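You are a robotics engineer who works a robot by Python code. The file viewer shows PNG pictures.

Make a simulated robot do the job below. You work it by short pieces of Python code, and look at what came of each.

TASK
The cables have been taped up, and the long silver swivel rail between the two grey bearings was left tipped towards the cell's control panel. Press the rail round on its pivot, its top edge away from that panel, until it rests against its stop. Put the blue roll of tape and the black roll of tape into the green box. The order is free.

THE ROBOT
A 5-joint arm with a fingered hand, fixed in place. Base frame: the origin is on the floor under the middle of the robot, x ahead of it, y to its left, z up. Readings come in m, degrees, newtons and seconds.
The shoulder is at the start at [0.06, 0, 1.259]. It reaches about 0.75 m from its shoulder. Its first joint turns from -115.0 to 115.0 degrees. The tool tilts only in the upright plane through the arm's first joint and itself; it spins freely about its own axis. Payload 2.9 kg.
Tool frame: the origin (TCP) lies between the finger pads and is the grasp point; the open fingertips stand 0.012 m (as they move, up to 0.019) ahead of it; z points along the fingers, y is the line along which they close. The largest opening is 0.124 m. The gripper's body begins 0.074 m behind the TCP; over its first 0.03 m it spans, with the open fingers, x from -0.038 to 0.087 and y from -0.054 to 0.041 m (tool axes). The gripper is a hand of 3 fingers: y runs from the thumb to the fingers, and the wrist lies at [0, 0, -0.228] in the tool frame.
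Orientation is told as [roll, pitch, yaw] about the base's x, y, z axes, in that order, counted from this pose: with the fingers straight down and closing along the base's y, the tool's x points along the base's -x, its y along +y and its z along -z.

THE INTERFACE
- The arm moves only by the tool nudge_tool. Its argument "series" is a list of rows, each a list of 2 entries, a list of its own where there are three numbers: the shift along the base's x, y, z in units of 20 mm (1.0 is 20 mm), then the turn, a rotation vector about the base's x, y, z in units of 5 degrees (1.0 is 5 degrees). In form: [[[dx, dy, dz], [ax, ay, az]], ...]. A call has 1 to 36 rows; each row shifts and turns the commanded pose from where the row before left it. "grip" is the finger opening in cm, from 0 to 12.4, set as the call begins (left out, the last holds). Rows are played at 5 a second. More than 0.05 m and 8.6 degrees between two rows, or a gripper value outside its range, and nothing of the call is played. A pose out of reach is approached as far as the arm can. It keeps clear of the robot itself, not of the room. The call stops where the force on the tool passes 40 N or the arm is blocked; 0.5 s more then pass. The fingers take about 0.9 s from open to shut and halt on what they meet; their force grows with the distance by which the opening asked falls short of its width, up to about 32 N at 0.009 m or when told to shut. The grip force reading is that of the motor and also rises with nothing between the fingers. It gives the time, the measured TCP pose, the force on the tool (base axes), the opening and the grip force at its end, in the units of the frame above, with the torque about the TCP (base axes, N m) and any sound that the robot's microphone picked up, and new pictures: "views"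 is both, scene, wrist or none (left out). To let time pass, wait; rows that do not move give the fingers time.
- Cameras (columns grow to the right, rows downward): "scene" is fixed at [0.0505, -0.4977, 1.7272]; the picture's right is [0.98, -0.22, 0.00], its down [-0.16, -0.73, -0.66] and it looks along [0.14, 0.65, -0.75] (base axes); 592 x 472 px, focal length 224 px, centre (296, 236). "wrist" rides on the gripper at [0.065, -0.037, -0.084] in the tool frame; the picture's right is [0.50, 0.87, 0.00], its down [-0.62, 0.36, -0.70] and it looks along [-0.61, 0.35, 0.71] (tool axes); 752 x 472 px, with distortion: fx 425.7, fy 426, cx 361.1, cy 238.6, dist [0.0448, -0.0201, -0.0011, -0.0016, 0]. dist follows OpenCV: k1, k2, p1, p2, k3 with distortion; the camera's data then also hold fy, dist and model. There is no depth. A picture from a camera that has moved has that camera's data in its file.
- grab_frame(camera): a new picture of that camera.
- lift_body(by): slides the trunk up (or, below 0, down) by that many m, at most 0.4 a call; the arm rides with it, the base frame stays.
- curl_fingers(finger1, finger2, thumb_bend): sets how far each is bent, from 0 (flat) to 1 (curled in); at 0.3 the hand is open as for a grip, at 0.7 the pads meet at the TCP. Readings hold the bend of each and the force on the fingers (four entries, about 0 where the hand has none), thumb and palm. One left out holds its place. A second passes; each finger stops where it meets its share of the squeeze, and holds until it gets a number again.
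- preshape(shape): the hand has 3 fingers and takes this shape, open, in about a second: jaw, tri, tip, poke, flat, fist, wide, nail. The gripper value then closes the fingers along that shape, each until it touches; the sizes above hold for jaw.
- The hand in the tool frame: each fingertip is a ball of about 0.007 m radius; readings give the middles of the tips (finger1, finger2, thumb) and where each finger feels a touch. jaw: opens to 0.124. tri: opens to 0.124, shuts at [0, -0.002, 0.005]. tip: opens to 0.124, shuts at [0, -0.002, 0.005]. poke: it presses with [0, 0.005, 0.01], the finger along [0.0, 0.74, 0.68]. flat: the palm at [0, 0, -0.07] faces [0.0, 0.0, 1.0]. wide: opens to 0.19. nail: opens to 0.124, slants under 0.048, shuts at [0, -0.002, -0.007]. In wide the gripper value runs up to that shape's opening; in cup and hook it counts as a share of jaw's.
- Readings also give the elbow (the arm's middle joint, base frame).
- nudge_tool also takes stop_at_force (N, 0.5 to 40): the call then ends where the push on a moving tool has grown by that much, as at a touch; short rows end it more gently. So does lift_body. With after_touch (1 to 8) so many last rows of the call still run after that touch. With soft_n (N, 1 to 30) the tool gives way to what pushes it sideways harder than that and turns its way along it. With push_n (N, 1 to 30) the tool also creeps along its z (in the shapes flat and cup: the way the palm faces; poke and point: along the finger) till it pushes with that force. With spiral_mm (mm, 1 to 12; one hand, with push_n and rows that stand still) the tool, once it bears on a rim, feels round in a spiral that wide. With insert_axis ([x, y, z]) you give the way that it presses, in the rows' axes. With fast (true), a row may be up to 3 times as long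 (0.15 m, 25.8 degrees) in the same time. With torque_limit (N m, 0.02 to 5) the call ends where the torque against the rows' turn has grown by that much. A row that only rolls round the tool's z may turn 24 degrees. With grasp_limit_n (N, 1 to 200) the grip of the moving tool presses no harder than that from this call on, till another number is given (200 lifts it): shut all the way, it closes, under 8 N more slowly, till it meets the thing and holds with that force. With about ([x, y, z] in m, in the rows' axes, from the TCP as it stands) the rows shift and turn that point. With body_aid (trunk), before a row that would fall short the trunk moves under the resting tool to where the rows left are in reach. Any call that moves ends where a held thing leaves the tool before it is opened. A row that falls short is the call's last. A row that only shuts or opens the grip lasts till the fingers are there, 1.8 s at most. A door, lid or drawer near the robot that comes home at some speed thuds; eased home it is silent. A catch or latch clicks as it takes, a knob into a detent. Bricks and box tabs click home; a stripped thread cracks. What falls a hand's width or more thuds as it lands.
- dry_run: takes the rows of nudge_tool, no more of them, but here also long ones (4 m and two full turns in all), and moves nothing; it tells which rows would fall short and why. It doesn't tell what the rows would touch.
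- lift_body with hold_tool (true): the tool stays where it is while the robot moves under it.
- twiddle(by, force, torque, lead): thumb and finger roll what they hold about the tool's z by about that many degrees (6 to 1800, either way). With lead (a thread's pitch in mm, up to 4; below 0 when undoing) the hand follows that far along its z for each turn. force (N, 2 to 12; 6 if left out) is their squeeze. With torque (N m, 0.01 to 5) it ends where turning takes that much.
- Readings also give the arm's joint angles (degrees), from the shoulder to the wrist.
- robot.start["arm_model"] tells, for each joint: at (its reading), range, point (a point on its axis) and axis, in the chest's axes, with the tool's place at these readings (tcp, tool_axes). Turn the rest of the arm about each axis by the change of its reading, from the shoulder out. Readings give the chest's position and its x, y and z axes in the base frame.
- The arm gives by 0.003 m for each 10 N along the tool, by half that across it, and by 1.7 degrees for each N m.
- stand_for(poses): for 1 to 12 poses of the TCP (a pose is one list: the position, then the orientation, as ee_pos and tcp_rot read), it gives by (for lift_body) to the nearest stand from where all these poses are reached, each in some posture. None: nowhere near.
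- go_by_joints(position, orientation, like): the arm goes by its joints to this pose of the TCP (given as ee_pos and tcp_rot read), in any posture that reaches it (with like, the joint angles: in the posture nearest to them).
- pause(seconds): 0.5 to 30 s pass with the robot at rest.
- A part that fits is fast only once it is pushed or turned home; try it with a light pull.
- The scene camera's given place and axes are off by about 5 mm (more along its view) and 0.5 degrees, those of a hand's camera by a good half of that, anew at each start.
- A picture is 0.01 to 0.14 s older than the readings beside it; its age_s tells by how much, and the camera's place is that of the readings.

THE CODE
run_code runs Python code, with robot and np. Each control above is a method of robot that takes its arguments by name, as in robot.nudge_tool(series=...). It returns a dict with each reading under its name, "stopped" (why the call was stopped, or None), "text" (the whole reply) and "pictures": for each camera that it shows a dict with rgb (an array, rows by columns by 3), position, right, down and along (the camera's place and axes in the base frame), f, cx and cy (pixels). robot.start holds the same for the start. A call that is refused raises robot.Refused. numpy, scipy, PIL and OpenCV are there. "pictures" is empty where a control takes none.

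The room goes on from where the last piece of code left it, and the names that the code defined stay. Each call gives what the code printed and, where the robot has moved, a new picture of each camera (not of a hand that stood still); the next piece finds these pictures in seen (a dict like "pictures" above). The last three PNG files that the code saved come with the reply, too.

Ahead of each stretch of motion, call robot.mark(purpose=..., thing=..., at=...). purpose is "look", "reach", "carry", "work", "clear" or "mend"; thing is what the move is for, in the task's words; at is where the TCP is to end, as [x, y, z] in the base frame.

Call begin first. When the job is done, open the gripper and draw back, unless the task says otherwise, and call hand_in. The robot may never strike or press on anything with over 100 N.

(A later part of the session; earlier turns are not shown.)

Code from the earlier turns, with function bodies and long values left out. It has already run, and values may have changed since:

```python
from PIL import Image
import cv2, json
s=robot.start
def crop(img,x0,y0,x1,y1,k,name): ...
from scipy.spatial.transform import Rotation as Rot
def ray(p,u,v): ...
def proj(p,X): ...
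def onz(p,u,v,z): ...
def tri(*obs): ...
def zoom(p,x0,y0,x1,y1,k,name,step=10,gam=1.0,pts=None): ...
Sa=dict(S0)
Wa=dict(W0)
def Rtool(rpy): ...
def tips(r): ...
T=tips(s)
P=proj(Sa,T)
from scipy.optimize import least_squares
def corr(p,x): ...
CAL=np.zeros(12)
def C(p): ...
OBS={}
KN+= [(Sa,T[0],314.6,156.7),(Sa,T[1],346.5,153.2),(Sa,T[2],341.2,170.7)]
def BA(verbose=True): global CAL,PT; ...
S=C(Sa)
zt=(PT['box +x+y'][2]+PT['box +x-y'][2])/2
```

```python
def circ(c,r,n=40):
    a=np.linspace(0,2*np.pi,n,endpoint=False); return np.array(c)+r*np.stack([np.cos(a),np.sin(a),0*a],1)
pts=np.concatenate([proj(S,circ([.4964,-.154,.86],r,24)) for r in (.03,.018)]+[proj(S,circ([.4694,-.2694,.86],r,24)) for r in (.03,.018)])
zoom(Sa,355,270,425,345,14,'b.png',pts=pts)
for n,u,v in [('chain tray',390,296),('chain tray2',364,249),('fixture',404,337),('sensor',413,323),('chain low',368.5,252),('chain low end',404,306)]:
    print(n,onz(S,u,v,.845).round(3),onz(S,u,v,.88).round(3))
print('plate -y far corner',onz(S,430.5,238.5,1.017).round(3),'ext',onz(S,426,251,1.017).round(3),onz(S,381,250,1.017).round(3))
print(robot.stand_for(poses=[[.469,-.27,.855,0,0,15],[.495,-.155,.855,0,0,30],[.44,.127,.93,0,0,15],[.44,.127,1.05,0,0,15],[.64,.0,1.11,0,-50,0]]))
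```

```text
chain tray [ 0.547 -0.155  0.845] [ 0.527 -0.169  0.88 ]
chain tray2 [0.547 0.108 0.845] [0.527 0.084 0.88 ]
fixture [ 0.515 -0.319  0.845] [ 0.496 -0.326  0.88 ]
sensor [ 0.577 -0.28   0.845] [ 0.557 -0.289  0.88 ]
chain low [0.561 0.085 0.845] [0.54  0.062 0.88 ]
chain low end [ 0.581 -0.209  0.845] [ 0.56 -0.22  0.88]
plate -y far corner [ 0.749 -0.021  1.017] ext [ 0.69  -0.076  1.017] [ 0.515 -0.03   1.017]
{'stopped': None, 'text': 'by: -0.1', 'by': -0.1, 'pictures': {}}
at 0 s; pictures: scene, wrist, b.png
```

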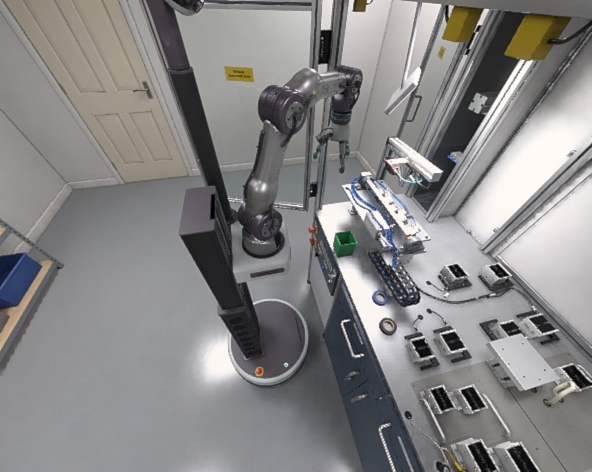

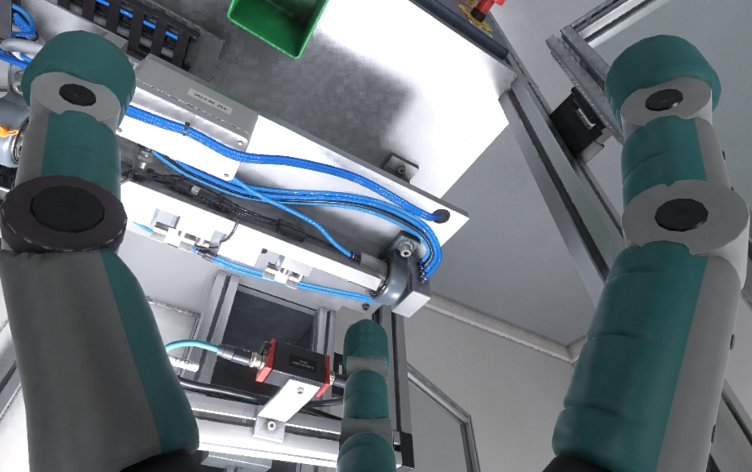

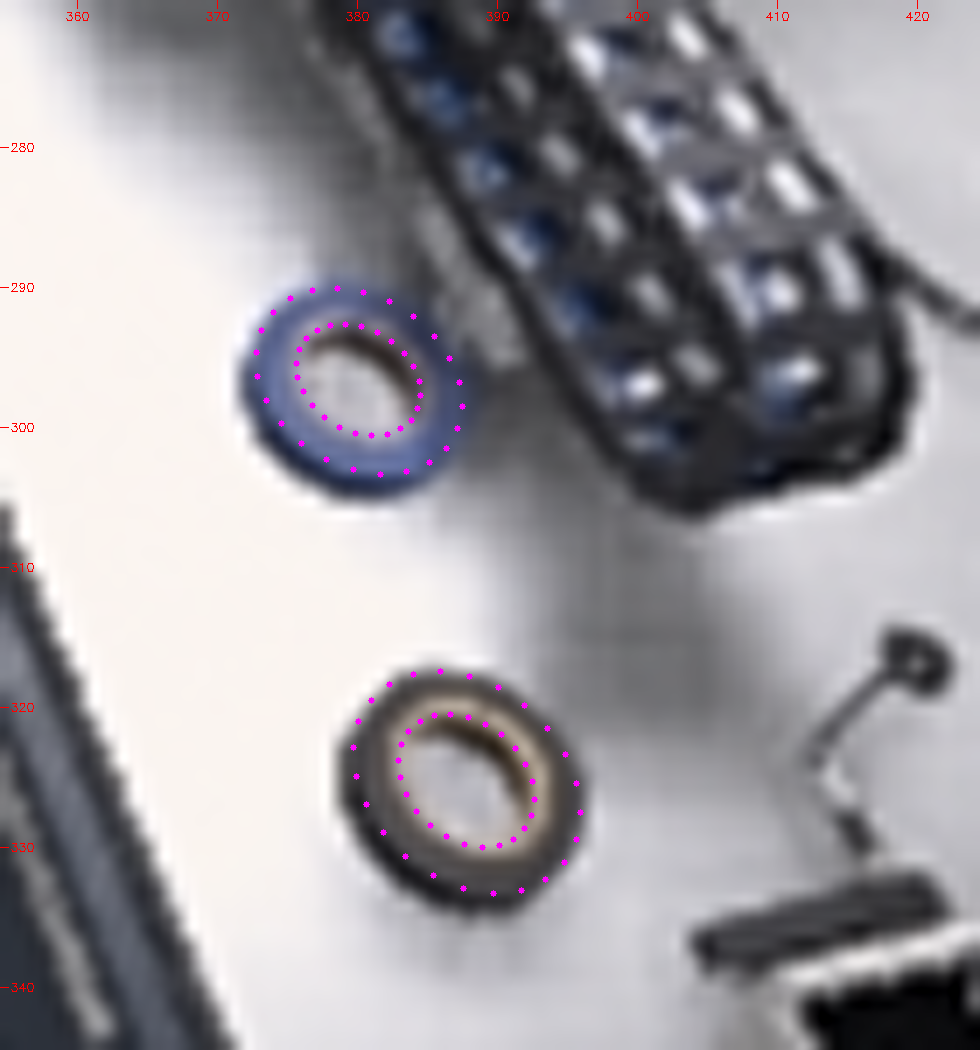

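```python
from scipy.interpolate import CubicSpline, PchipInterpolator
from scipy.spatial.transform import Slerp
LAST=s; PICS={}
def show(r):
    print({k:r.get(k) for k in ('t','stopped','ee_pos','tcp_rot','ft_force','ft_torque','gripper_width','finger_force','finger forces','bend','joint angles')})
    ex=[l for l in r['text'].split('\n') if any(w in l.lower() for w in ('sound','touch','short','thud','click','stop'))]
    if ex: print(ex)
def rows_for(way,rpy=None,step=0.036,rstep=6.0,start=None,nmin=2):
    r=start or LAST
    P=np.array([r['ee_pos']]+list(way),float)
    d=np.r_[0,np.cumsum(np.linalg.norm(np.diff(P,axis=0),axis=1)+1e-9)]
    sp=PchipInterpolator(d,P,axis=0)
    R0=Rot.from_euler('xyz',r['tcp_rot'],degrees=True); R1=R0 if rpy is None else Rot.from_euler('xyz',rpy,degrees=True)
    sl=Slerp([0,1],Rot.concatenate([R0,R1]))
    for n in range(nmin,37):
        t=np.linspace(0,1,n+1); e=0.35*t+0.65*(3*t*t-2*t**3)
        X=sp(e*d[-1]); Rs=sl(np.clip(e,0,1)); dX=np.diff(X,axis=0); dR=np.degrees((Rs[1:]*Rs[:-1].inv()).as_rotvec())
        if np.linalg.norm(dX,axis=1).max()<=step and np.linalg.norm(dR,axis=1).max()<=rstep: break
    return [[(a/0.02).tolist(),(b/5).tolist()] for a,b in zip(dX,dR)]
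def go(way,rpy=None,step=0.036,rstep=6.0,name=None,**kw):
    global LAST
    rows=rows_for(way,rpy,step,rstep)
    r=robot.nudge_tool(series=rows,**kw); LAST=r; show(r)
    if name: snap(name)
    return r
def snap(name,cam='wrist',n=3):
    fr=[robot.grab_frame(camera=cam)['pictures'][cam] for i in range(n)]
    p=dict(fr[-1]); p['rgb']=np.mean([f['rgb'] for f in fr],0).astype(np.uint8); PICS[name]=p; return p
robot.mark(purpose='reach',thing='black roll of tape',at=[0.469,-0.269,0.858])
r=robot.lift_body(by=-0.14); LAST=r; show(r)
snap('w1')
r=go([[0.385,0.0,1.13]],[0,0,5],name='w2')
Image.fromarray(cv2.resize(PICS['w1']['rgb'],None,fx=2,fy=2,interpolation=cv2.INTER_CUBIC)).save('a.png')
Image.fromarray(cv2.resize(PICS['w2']['rgb'],None,fx=2,fy=2,interpolation=cv2.INTER_CUBIC)).save('b.png')
```

```text
{'t': 2.2, 'stopped': None, 'ee_pos': [0.3463, 0.1689, 1.1898], 'tcp_rot': [-0.1, 0.1, 0.0], 'ft_force': [1.1, -0.6, -0.2], 'ft_torque': [0.03, 0.01, -0.03], 'gripper_width': 0.124, 'finger_force': 0.0, 'finger forces': [0.1, 0.0, 0.0, 0.0, 0.0, 0.0], 'bend': [0.3, 0.3, 0.3], 'joint angles': [-30.3, 14.0, 0.0, 79.1, 0.0, 87.0, -59.6]}
{'t': 4.0, 'stopped': None, 'ee_pos': [0.3851, 0.0004, 1.1276], 'tcp_rot': [-0.2, 0.1, 5.1], 'ft_force': [0.0, -0.2, 0.4], 'ft_torque': [0.03, 0.0, -0.01], 'gripper_width': 0.124, 'finger_force': 0.1, 'finger forces': [0.0, 0.1, 0.0, 0.0, 0.1, 0.0], 'bend': [0.3, 0.3, 0.3], 'joint angles': [0.2, 13.4, 0.0, 95.5, 0.0, 71.1, -95.2]}
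at 4 s; pictures: scene, wrist, a.png, b.png
```

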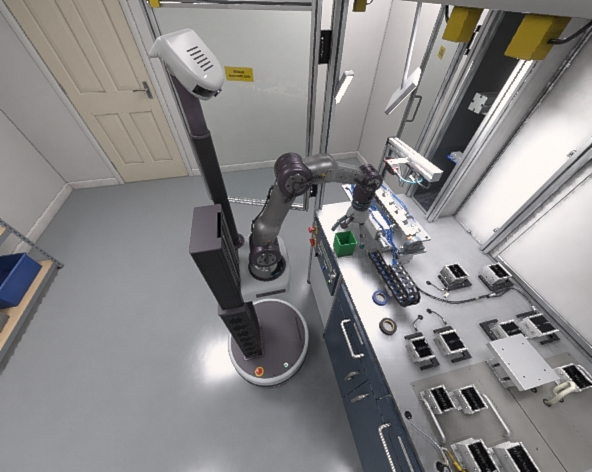

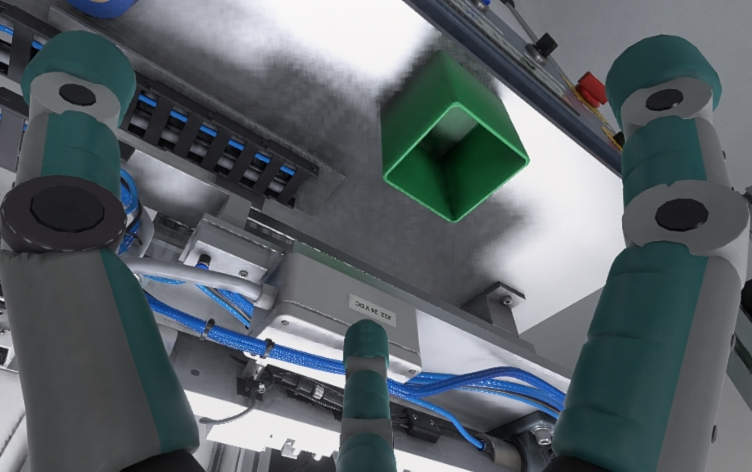

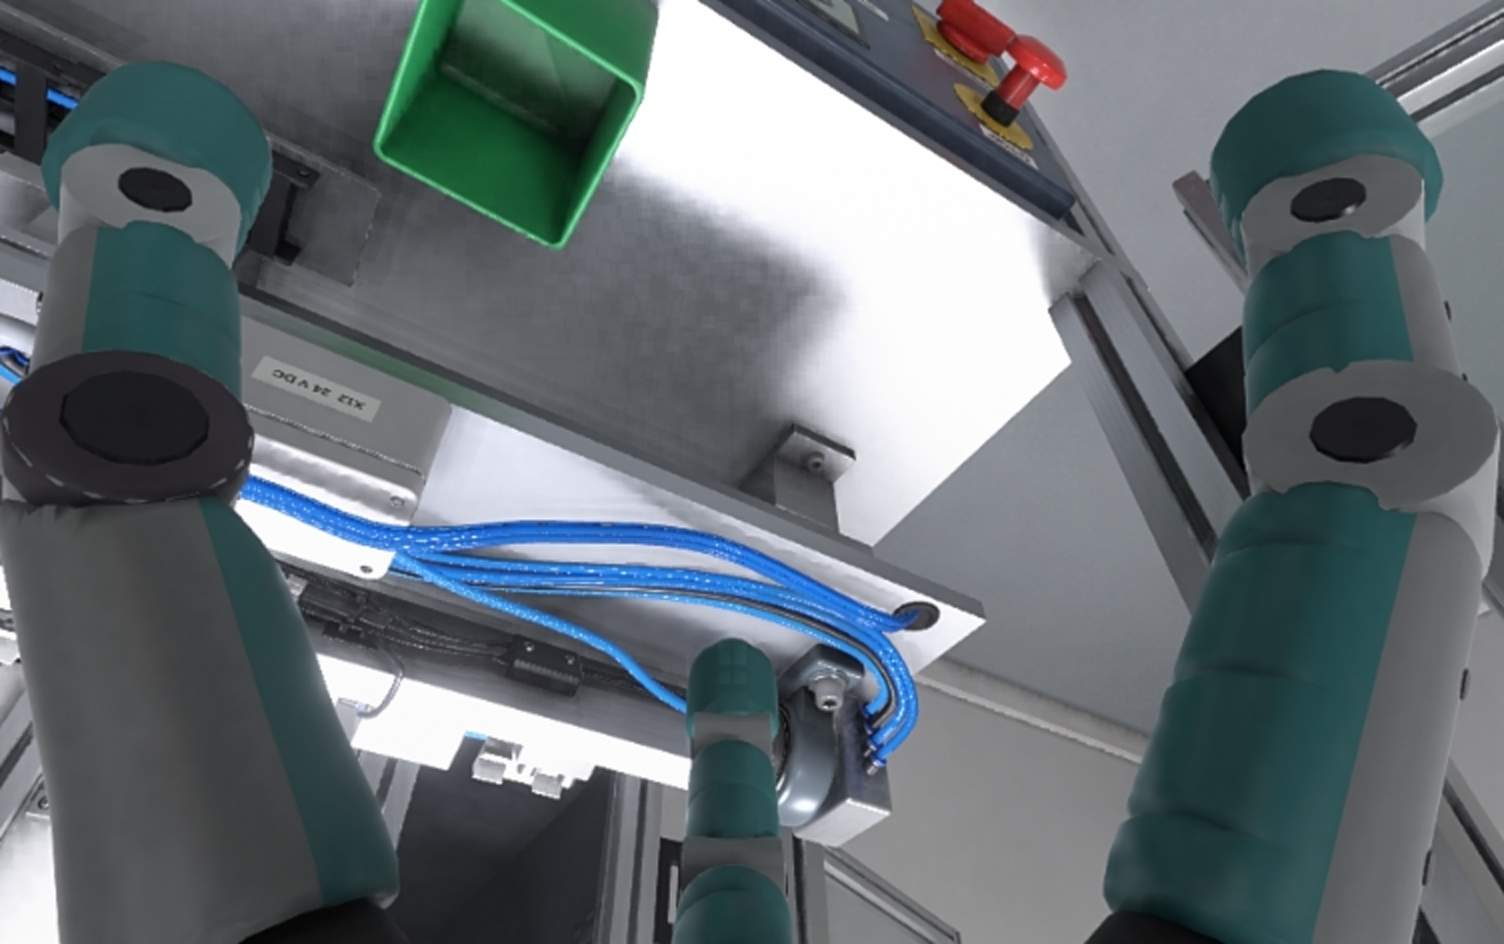

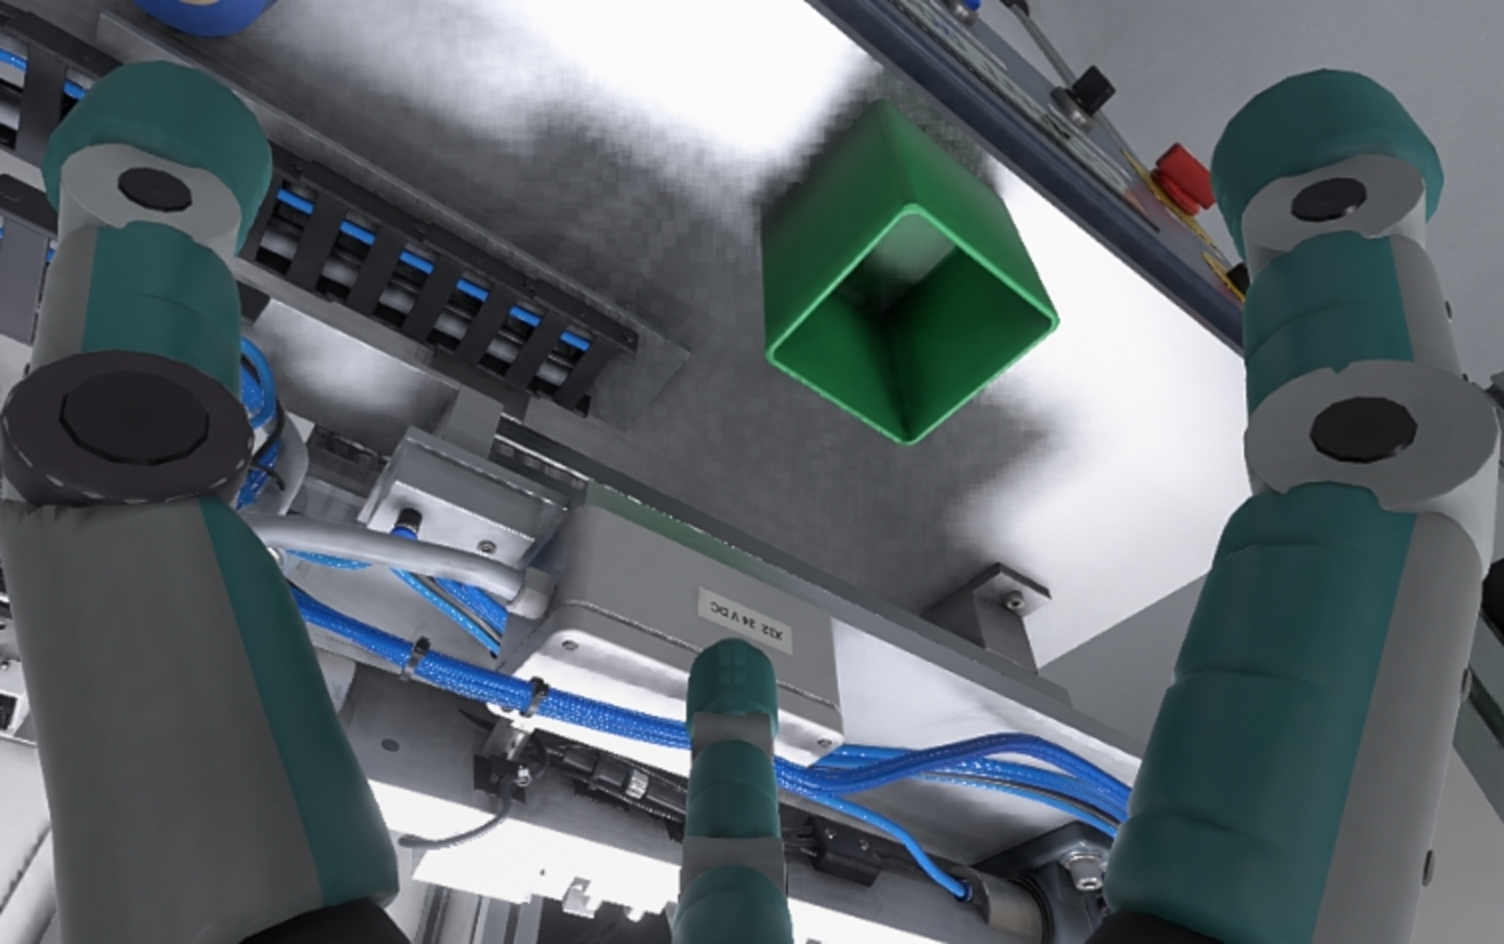

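```python
W1,W2=PICS['w1'],PICS['w2']
zoom(W2,370,40,545,235,6,'a.png',gam=0.8)
zoom(W1,175,0,345,135,7,'b.png',gam=0.8)
zoom(W2,170,330,420,472,6,'c.png',gam=1.0)
```

```text
at 4 s; pictures: a.png, b.png, c.png
```

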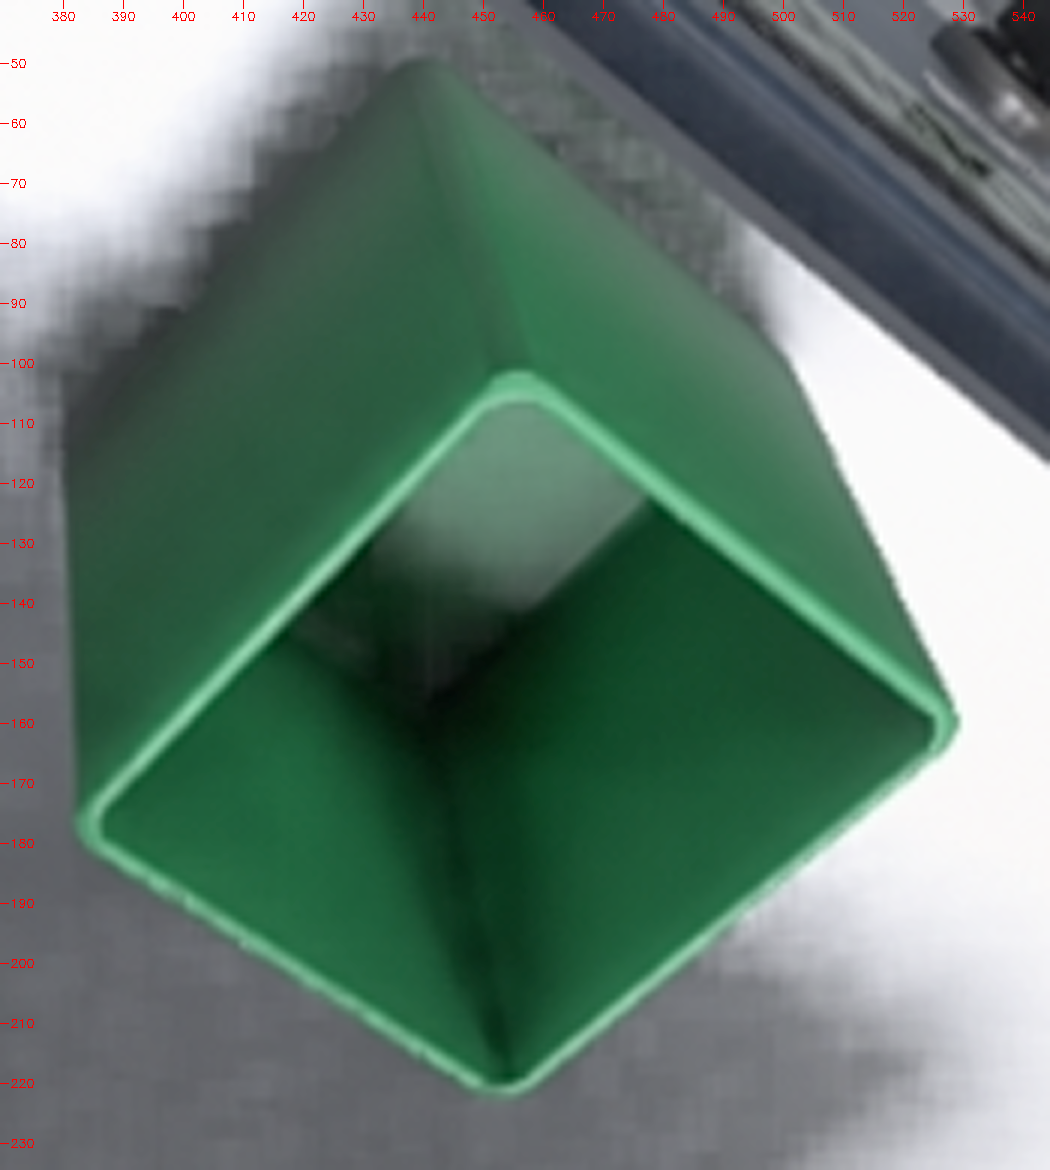

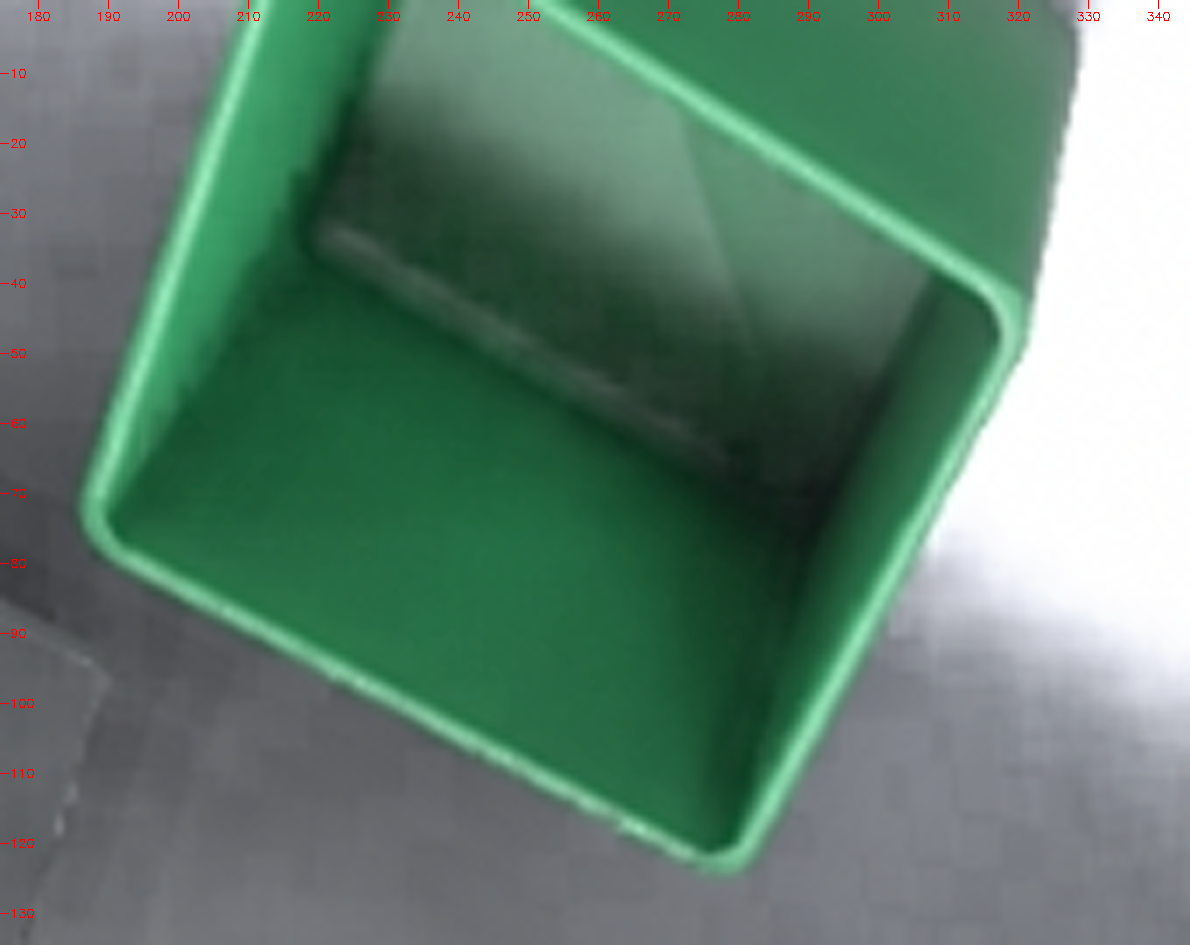

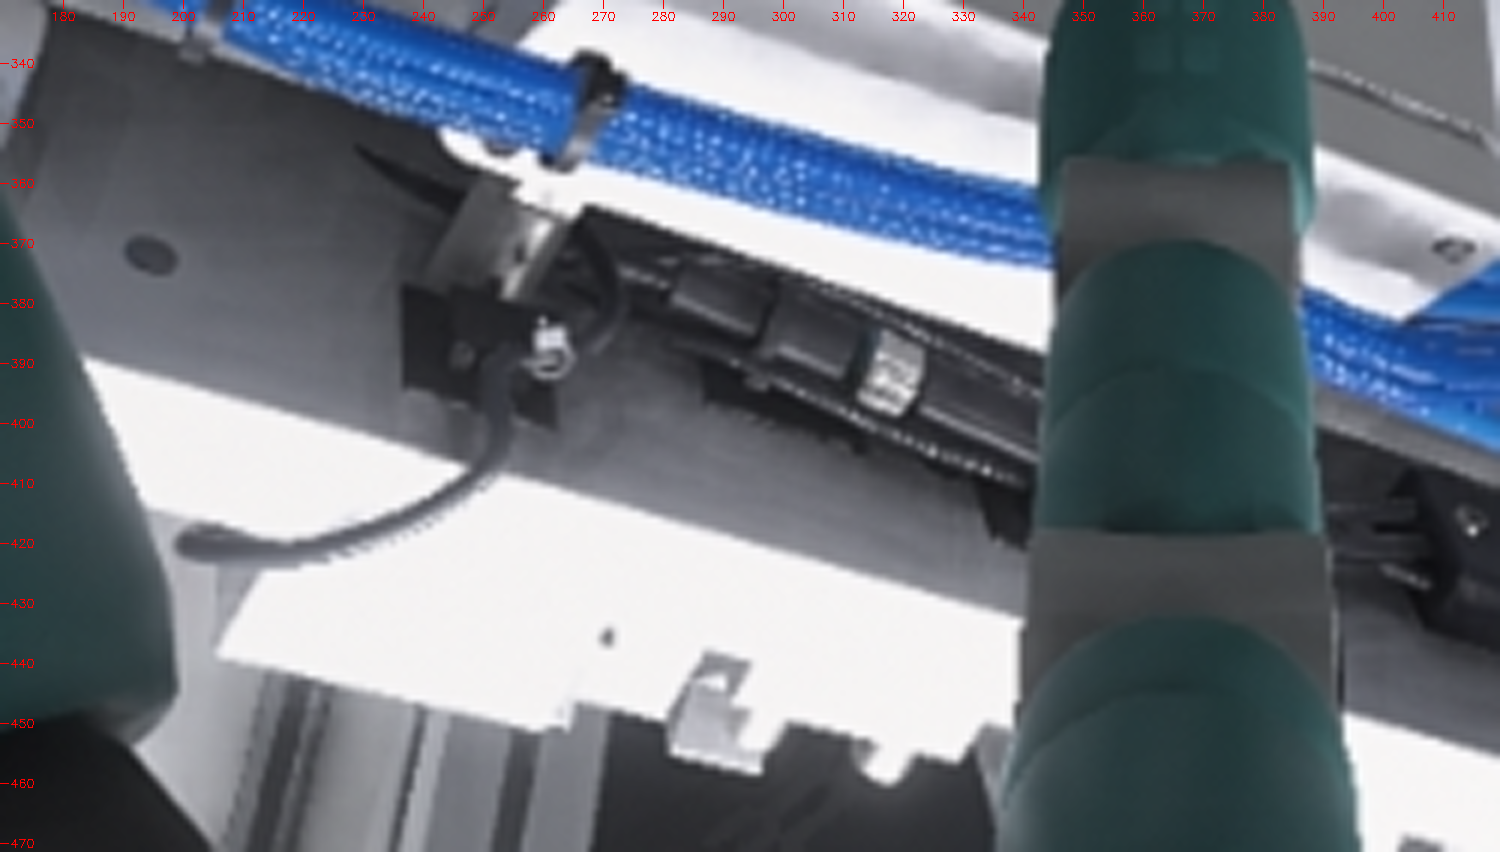

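```python
OBS['box +x+y']=[(Sa,350.5,230.5),(Wa,297,57),(W1,278.5,122.7),(W2,452.5,221)]
OBS['box +x-y']=[(Sa,356.3,242),(Wa,228,16),(W1,188.3,74.5),(W2,384,177.5)]
OBS['box -x+y']=[(Sa,335.2,233.2),(W1,318.5,44.5),(W2,527.3,160.3)]
OBS['box -x-y']=[(Sa,340.7,244.7),(W2,455.7,103.5)]
OBS['foot bolt']+= [(W1,407.5,231.5),(W2,507,300.5)]
OBS['plate corner']+=[(W1,492.5,309.5)]
OBS['hole']+=[(W1,457.5,307.7)]
OBS['jscrew1']=[(Wa,239.7,142.3),(W1,198.5,250.5),(W2,411.7,371)]
OBS['jscrew2']=[(Wa,226,174.7),(W1,182.5,284.3)]
OBS['bearing bolt']=[(Wa,405.2,252.7),(W1,414,351),(W2,544,440)]
OBS['tray corner']=[(Wa,224,41),(W1,190,97),(W2,345,176)]
BA()
w2=C(W2)
zt=np.mean([PT[n][2] for n in PT if n.startswith('box')]);print(zt)
for u,v in [(455.7,106.3),(525.3,160.7),(452.5,220),(386.3,177.3)]: print(onz(w2,u,v,zt).round(4))
for z in (.84,.845,.85): print(z,[onz(w2,u,v,z).round(4) for u,v in [(439.5,49),(500,97),(380,110)]])
```

```text
cal [ 0.0068  0.0072  0.0041  0.0028 -0.0015  0.0026 -0.0009 -0.0008 -0.0039
 -0.      0.0008 -0.0002] cost 8.795393965658691
plate corner [0.5194 0.4243 1.017 ] [[0.2, 0.0], [0.3, -0.3], [-0.1, 0.2]]
hole [0.5318 0.3894 1.0201] [[0.2, 0.2], [0.0, -0.3], [0.2, 0.2]]
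blk near -y [0.604  0.3916 1.0873] [[0.2, -0.2], [0.1, -0.3]]
blk near +y [0.6104 0.4224 1.083 ] [[-0.3, 0.5], [-0.1, 0.5]]
blk far +y [0.6657 0.4293 1.0751] [[0.1, -0.1], [0.0, -0.1]]
blk far -y [0.6628 0.3999 1.0761] [[0.1, -0.1], [0.0, -0.2]]
bolt far [0.7409 0.4051 1.0187] [[0.0, -0.1], [0.0, -0.1]]
box +x+y [0.4801 0.1646 0.9389] [[0.1, 0.0], [-0.2, 0.4], [-0.1, 0.1], [0.4, -0.4]]
box +x-y [0.4767 0.0873 0.9405] [[0.2, 0.3], [-0.0, -0.4], [-0.1, 0.8], [0.4, -0.2]]
foot bolt [0.5865 0.3798 0.8644] [[-0.3, -0.6], [0.2, 0.3], [-0.4, -0.3], [-0.2, -0.2]]
rail end near [0.611  0.3515 1.08  ] [[0.0, -0.0], [0.0, -0.0]]
jbox corner [0.5195 0.1468 1.0662] [[-0.5, 0.3], [-0.2, 0.4]]
camscrew [0.6606 0.2819 1.2167] [[-0.0, 0.2], [0.0, 0.2]]
box -x+y [0.4023 0.1659 0.9407] [[0.1, -0.5], [0.3, -0.5], [-0.3, 0.2]]
box -x-y [0.3986 0.0875 0.9447] [[-0.2, -0.0], [-0.1, 0.0]]
jscrew1 [0.5246 0.1421 1.0671] [[0.3, 0.5], [-0.5, 0.0], [0.3, -0.4]]
jscrew2 [0.5656 0.1421 1.0685] [[-0.0, -0.0], [0.0, 0.0]]
bearing bolt [0.5896 0.3749 1.0428] [[0.1, -0.2], [0.1, -0.1], [-0.3, 0.3]]
tray corner [0.5336 0.0855 0.8777] [[-0.4, 0.4], [0.3, -0.9], [-0.0, 0.4]]
0.9412007290246827
[0.401  0.0907 0.9412]
[0.403  0.1647 0.9412]
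[0.4785 0.1621 0.9412]
[0.4755 0.0882 0.9412]
0.84 [array([0.4006, 0.0925, 0.84  ]), array([0.4005, 0.1673, 0.84  ]), array([0.4742, 0.0846, 0.84  ])]
0.845 [array([0.3996, 0.0907, 0.845 ]), array([0.3994, 0.1645, 0.845 ]), array([0.4721, 0.0829, 0.845 ])]
0.85 [array([0.3985, 0.0889, 0.85  ]), array([0.3984, 0.1617, 0.85  ]), array([0.4701, 0.0812, 0.85  ])]
at 4 s; pictures: none, as the robot has not moved
```

```python
r=go([[0.415,-0.15,1.05],[0.462,-0.268,0.935]],[0,0,15],name='w3',grip=9.0)
print(r['fingertips'])
Image.fromarray(cv2.resize(PICS['w3']['rgb'],None,fx=2,fy=2,interpolation=cv2.INTER_CUBIC)).save('a.png')
```

```text
{'t': 7.4, 'stopped': None, 'ee_pos': [0.463, -0.2703, 0.9381], 'tcp_rot': [0.2, 0.3, 14.7], 'ft_force': [0.4, -0.7, 0.3], 'ft_torque': [0.0, 0.02, 0.01], 'gripper_width': 0.0871, 'finger_force': 0.1, 'finger forces': [0.0, 0.0, 0.1, 0.0, 0.1, 0.0], 'bend': [0.41, 0.41, 0.42], 'joint angles': [34.0, 59.2, 0.0, 58.5, 0.0, 62.7, -138.7]}
[[0.0449, 0.0259, 0.0053], [-0.0446, 0.0254, 0.005], [-0.0002, -0.0519, 0.0053]]
at 7 s; pictures: scene, wrist, a.png
```

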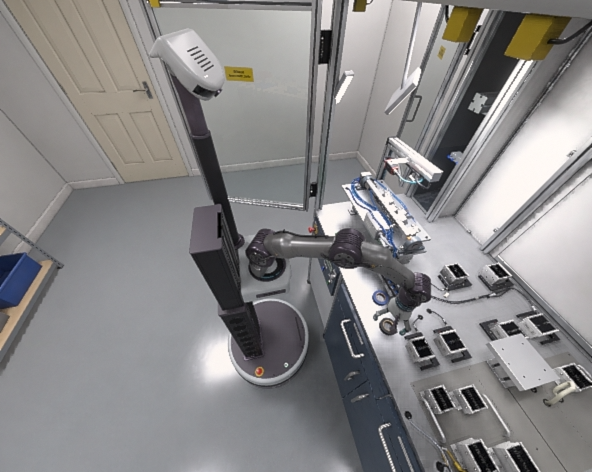

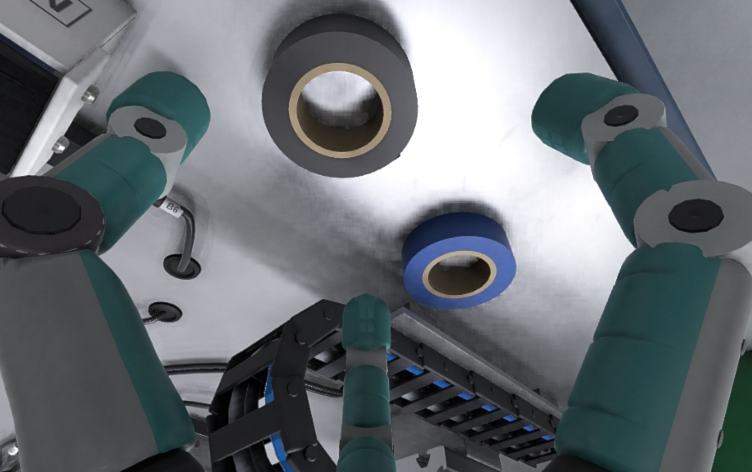

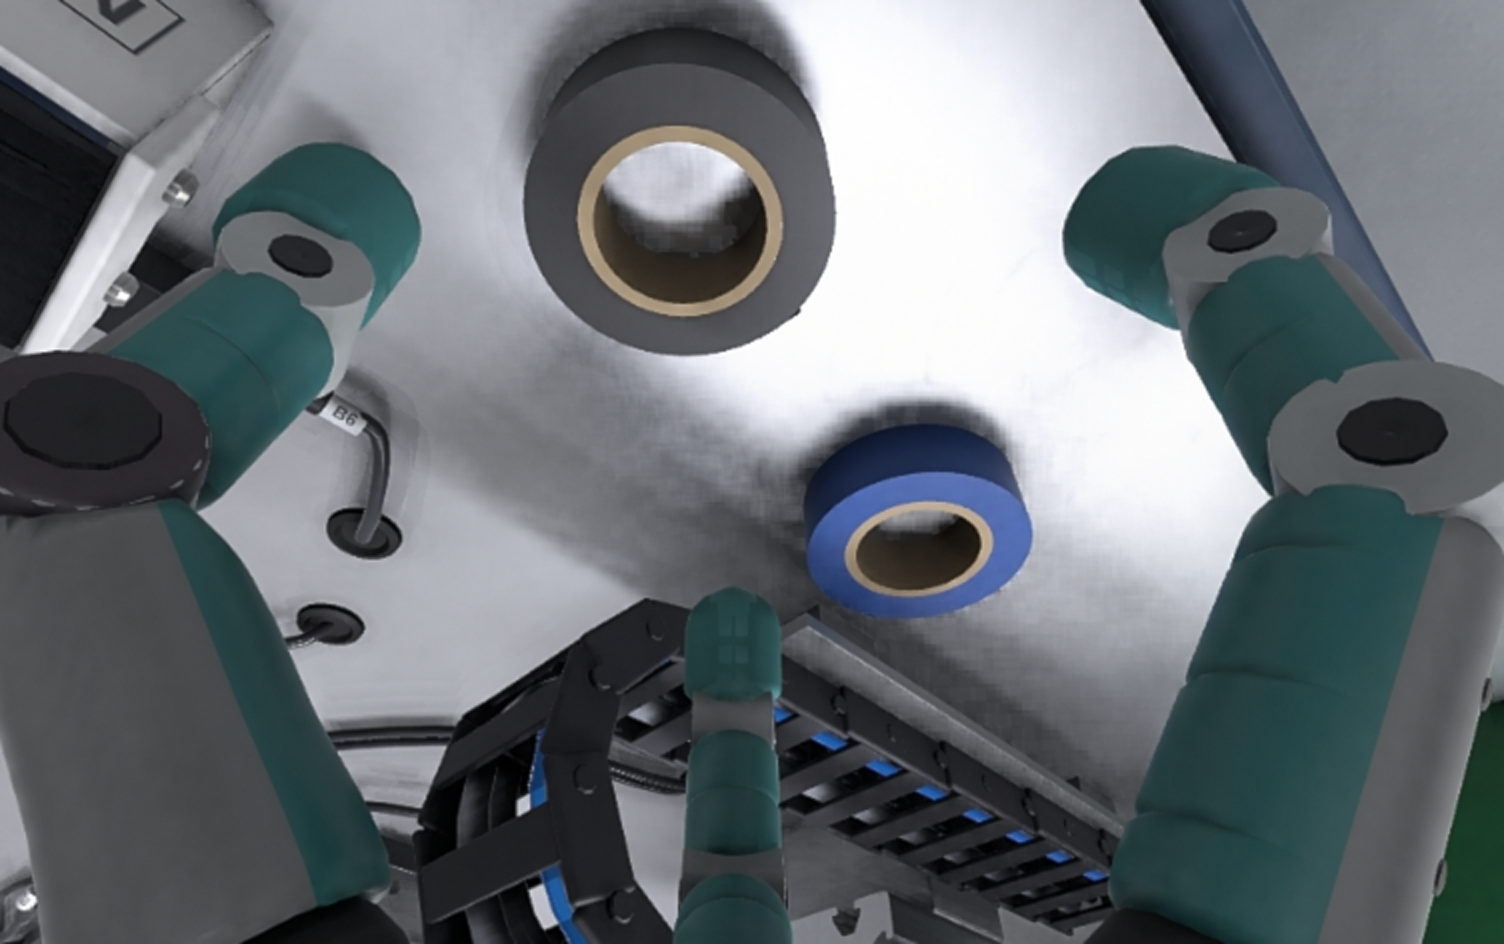

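```python
W3=PICS['w3'];w3=C(W3)
def ringfit(p,box,z):
    x0,y0,x1,y1=box; im=p['rgb'][y0:y1,x0:x1].astype(int)
    m=((im[...,0]-im[...,2]>30)&(im[...,0]>115)).astype(np.uint8)
    cs,h=cv2.findContours(m,cv2.RETR_CCOMP,cv2.CHAIN_APPROX_NONE)
    cs=sorted(cs,key=cv2.contourArea)[::-1][:2]; out=[]
    for c in cs:
        out.append(fitc(p,c[:,0]+[x0,y0],z))
    return out
def fitc(p,uv,z):
    Q=np.array([onz(p,u,v,z)[:2] for u,v in uv]); A=np.c_[2*Q,np.ones(len(Q))]
    k=np.linalg.lstsq(A,(Q**2).sum(1),rcond=None)[0]; rr=np.sqrt(k[2]+k[0]**2+k[1]**2)
    return np.round([k[0],k[1],z,rr,np.std(np.linalg.norm(Q-k[:2],axis=1))],4)
for n,b,sv in [('black',(280,55,400,170),(387.8,325.2)),('blue',(415,245,505,305),(380.1,296.6))]:
    o=ringfit(w3,b,.867); print(n,o)
    uv=proj(w3,o[0][:3])[0]; OBS[n]=[(Sa,*sv),(W3,*uv)]; print(tri((C(Sa),*sv),(w3,*uv)))
h=lambda L:[((u-.5)/2,(v-.5)/2) for u,v in L]
for z in (.865,.867,.869):
  print('outer',fitc(w3,h([(670,64),(525,207),(685,355),(835,207),(560,300),(780,100),(570,103)]),z),fitc(w3,h([(920,472),(807,545),(900,618),(1032,535),(985,597),(840,493),(1005,490)]),z))
for z in (.846,.848,.85):
  print('bottom',fitc(w3,h([(670,28),(590,55),(755,50),(555,95),(800,98)]),z),fitc(w3,h([(920,424),(850,440),(985,438),(815,475),(1012,470)]),z))
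zoom(W3,250,0,430,190,6,'a.png');zoom(W3,380,195,540,340,7,'b.png')
```

```text
black [array([ 4.735e-01, -2.704e-01,  8.670e-01,  1.970e-02,  1.000e-04]), array([ 4.733e-01, -2.704e-01,  8.670e-01,  1.750e-02,  2.000e-04])]
(array([ 0.4902, -0.2567,  0.8227]), [0.002, 0.002])
blue [array([ 4.988e-01, -1.567e-01,  8.670e-01,  1.830e-02,  6.000e-04]), array([ 0.284 , -0.3753,  0.867 ,  0.3242,  0.    ])]
(array([ 0.4982, -0.1538,  0.8634]), [0.0023, 0.0023])
outer [ 4.742e-01 -2.695e-01  8.650e-01  3.100e-02  2.000e-04] [ 5.005e-01 -1.551e-01  8.650e-01  3.180e-02  7.000e-04]
outer [ 4.734e-01 -2.702e-01  8.670e-01  3.060e-02  2.000e-04] [ 4.993e-01 -1.573e-01  8.670e-01  3.140e-02  7.000e-04]
outer [ 4.726e-01 -2.709e-01  8.690e-01  3.020e-02  2.000e-04] [ 4.981e-01 -1.594e-01  8.690e-01  3.100e-02  7.000e-04]
bottom [ 4.740e-01 -2.706e-01  8.460e-01  3.020e-02  1.000e-04] [ 4.995e-01 -1.551e-01  8.460e-01  3.070e-02  4.000e-04]
bottom [ 4.733e-01 -2.712e-01  8.480e-01  2.980e-02  1.000e-04] [ 4.985e-01 -1.570e-01  8.480e-01  3.030e-02  4.000e-04]
bottom [ 4.726e-01 -2.718e-01  8.500e-01  2.950e-02  1.000e-04] [ 4.974e-01 -1.590e-01  8.500e-01  3.000e-02  4.000e-04]
at 7 s; pictures: a.png, b.png
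```

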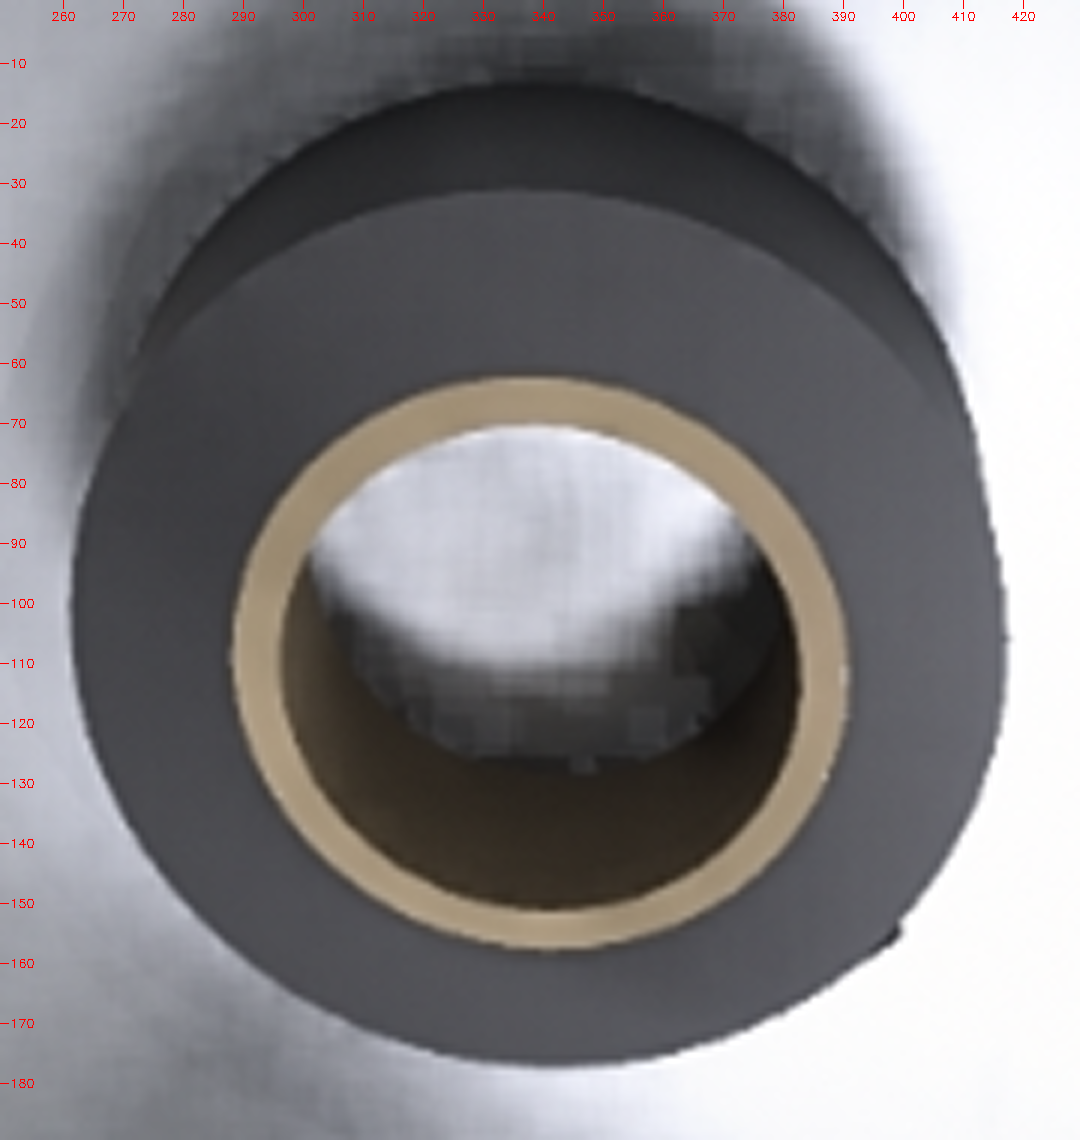

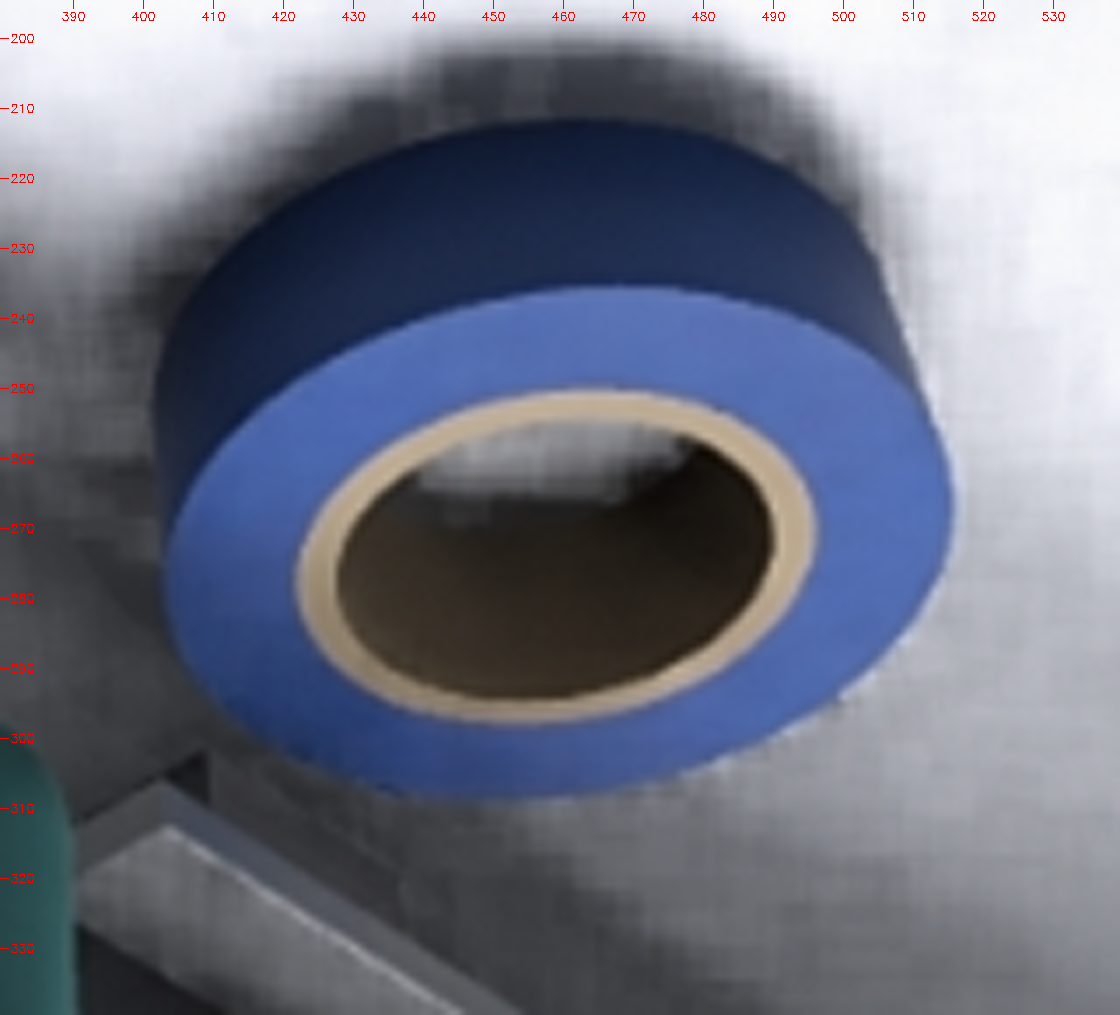

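```python
del OBS['black'],OBS['blue']
zoom(W2,40,0,160,50,9,'a.png')
hole=[(427.8,277),(463,254.3),(490,271.5),(455,294.5),(437,263.5),(482,258),(433,289),(480,286.5)]
ring=[(421.8,277.5),(464,250.3),(496,270),(455,298),(431,260),(486,255),(427,291),(484,289)]
outer=[(468,235.3),(403,279),(450,308.8),(515.7,267),(420,250.3),(500,241.7),(499,294),(417,302)]
im=cv2.resize(W2['rgb'][0:50,40:160],None,fx=9,fy=9,interpolation=cv2.INTER_CUBIC)
for z,col in [(.863,(255,0,0)),(.867,(0,255,0)),(.871,(255,255,0))]:
    f=fitc(w3,outer,z);print(f,fitc(w3,hole,z),fitc(w3,ring,z))
    for u,v in proj(C(W2),circ(f[:3],f[3],90)): cv2.circle(im,(int((u-40+.5)*9),int((v+.5)*9)),2,col,-1)
Image.fromarray(im).save('b.png')
```

```text
[ 5.015e-01 -1.523e-01  8.630e-01  3.200e-02  4.000e-04] [ 5.013e-01 -1.522e-01  8.630e-01  1.760e-02  3.000e-04] [ 5.016e-01 -1.524e-01  8.630e-01  2.110e-02  3.000e-04]
[ 4.991e-01 -1.566e-01  8.670e-01  3.120e-02  4.000e-04] [ 4.989e-01 -1.565e-01  8.670e-01  1.710e-02  3.000e-04] [ 4.992e-01 -1.567e-01  8.670e-01  2.060e-02  3.000e-04]
[ 4.968e-01 -1.609e-01  8.710e-01  3.040e-02  3.000e-04] [ 4.966e-01 -1.608e-01  8.710e-01  1.670e-02  3.000e-04] [ 4.969e-01 -1.610e-01  8.710e-01  2.010e-02  3.000e-04]
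at 7 s; pictures: a.png, b.png
```

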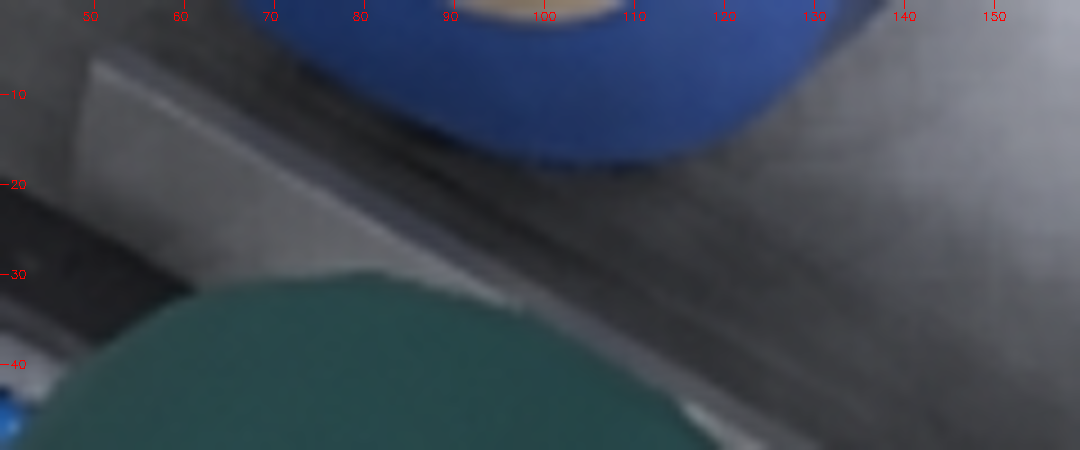

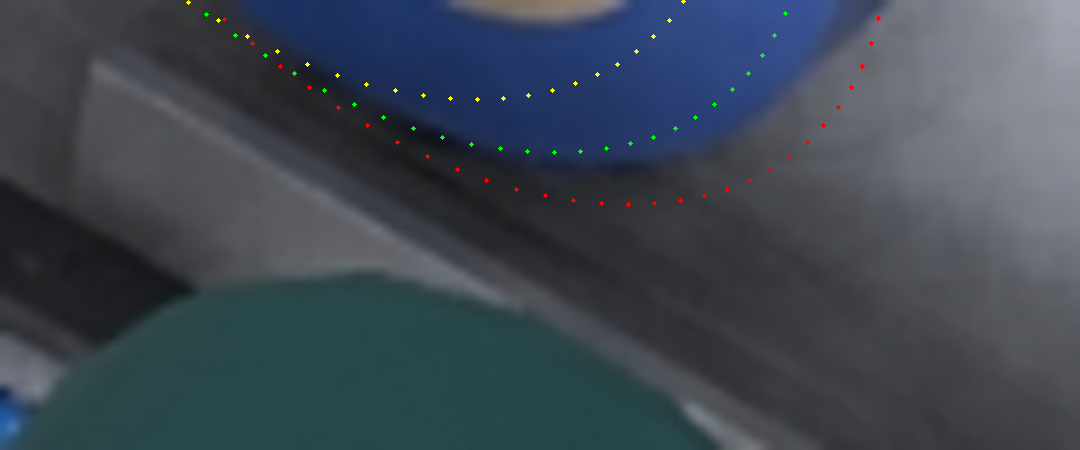

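```python
OBS['tray -y']=[(W2,50,6.5),(W3,403.5,312.5)]
BA(False); print(CAL.round(4),PT['tray -y'].round(4),PT['tray corner'].round(4))
w3=C(W3)
bo=[(337,31),(261.3,101),(342,177.3),(417,106),(278,54),(400,59.5),(280,149),(390,160)]
fb=fitc(w3,bo,.867);print(fb, fitc(w3,outer,.867))
r=go([[fb[0],fb[1],0.90],[fb[0],fb[1],0.866]],[0,0,15],step=0.018,name='w4')
W4=PICS['w4']
im=cv2.resize(W4['rgb'],None,fx=2,fy=2,interpolation=cv2.INTER_CUBIC)
for u,v in proj(C(W4),circ(fb[:3],fb[3],60)): cv2.circle(im,(int(2*u+1),int(2*v+1)),2,(255,0,255),-1)
Image.fromarray(im).save('a.png')
```

```text
[ 0.0067  0.0072  0.0036  0.003  -0.0016  0.0027 -0.0009 -0.0007 -0.0054
  0.      0.0009  0.    ] [ 0.5327 -0.1654  0.879 ] [0.5338 0.0857 0.8777]
[ 4.735e-01 -2.705e-01  8.670e-01  3.060e-02  2.000e-04] [ 4.991e-01 -1.565e-01  8.670e-01  3.120e-02  4.000e-04]
{'t': 9.0, 'stopped': None, 'ee_pos': [0.4713, -0.2697, 0.8639], 'tcp_rot': [-0.2, -0.1, 15.2], 'ft_force': [0.2, 0.3, -1.0], 'ft_torque': [0.0, -0.01, -0.02], 'gripper_width': 0.0871, 'finger_force': 0.0, 'finger forces': [0.1, 0.0, 0.1, 0.0, 0.1, 0.0], 'bend': [0.41, 0.41, 0.42], 'joint angles': [33.3, 68.7, 0.0, 56.3, 0.0, 54.7, -138.5]}
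at 9 s; pictures: scene, wrist, a.png
```

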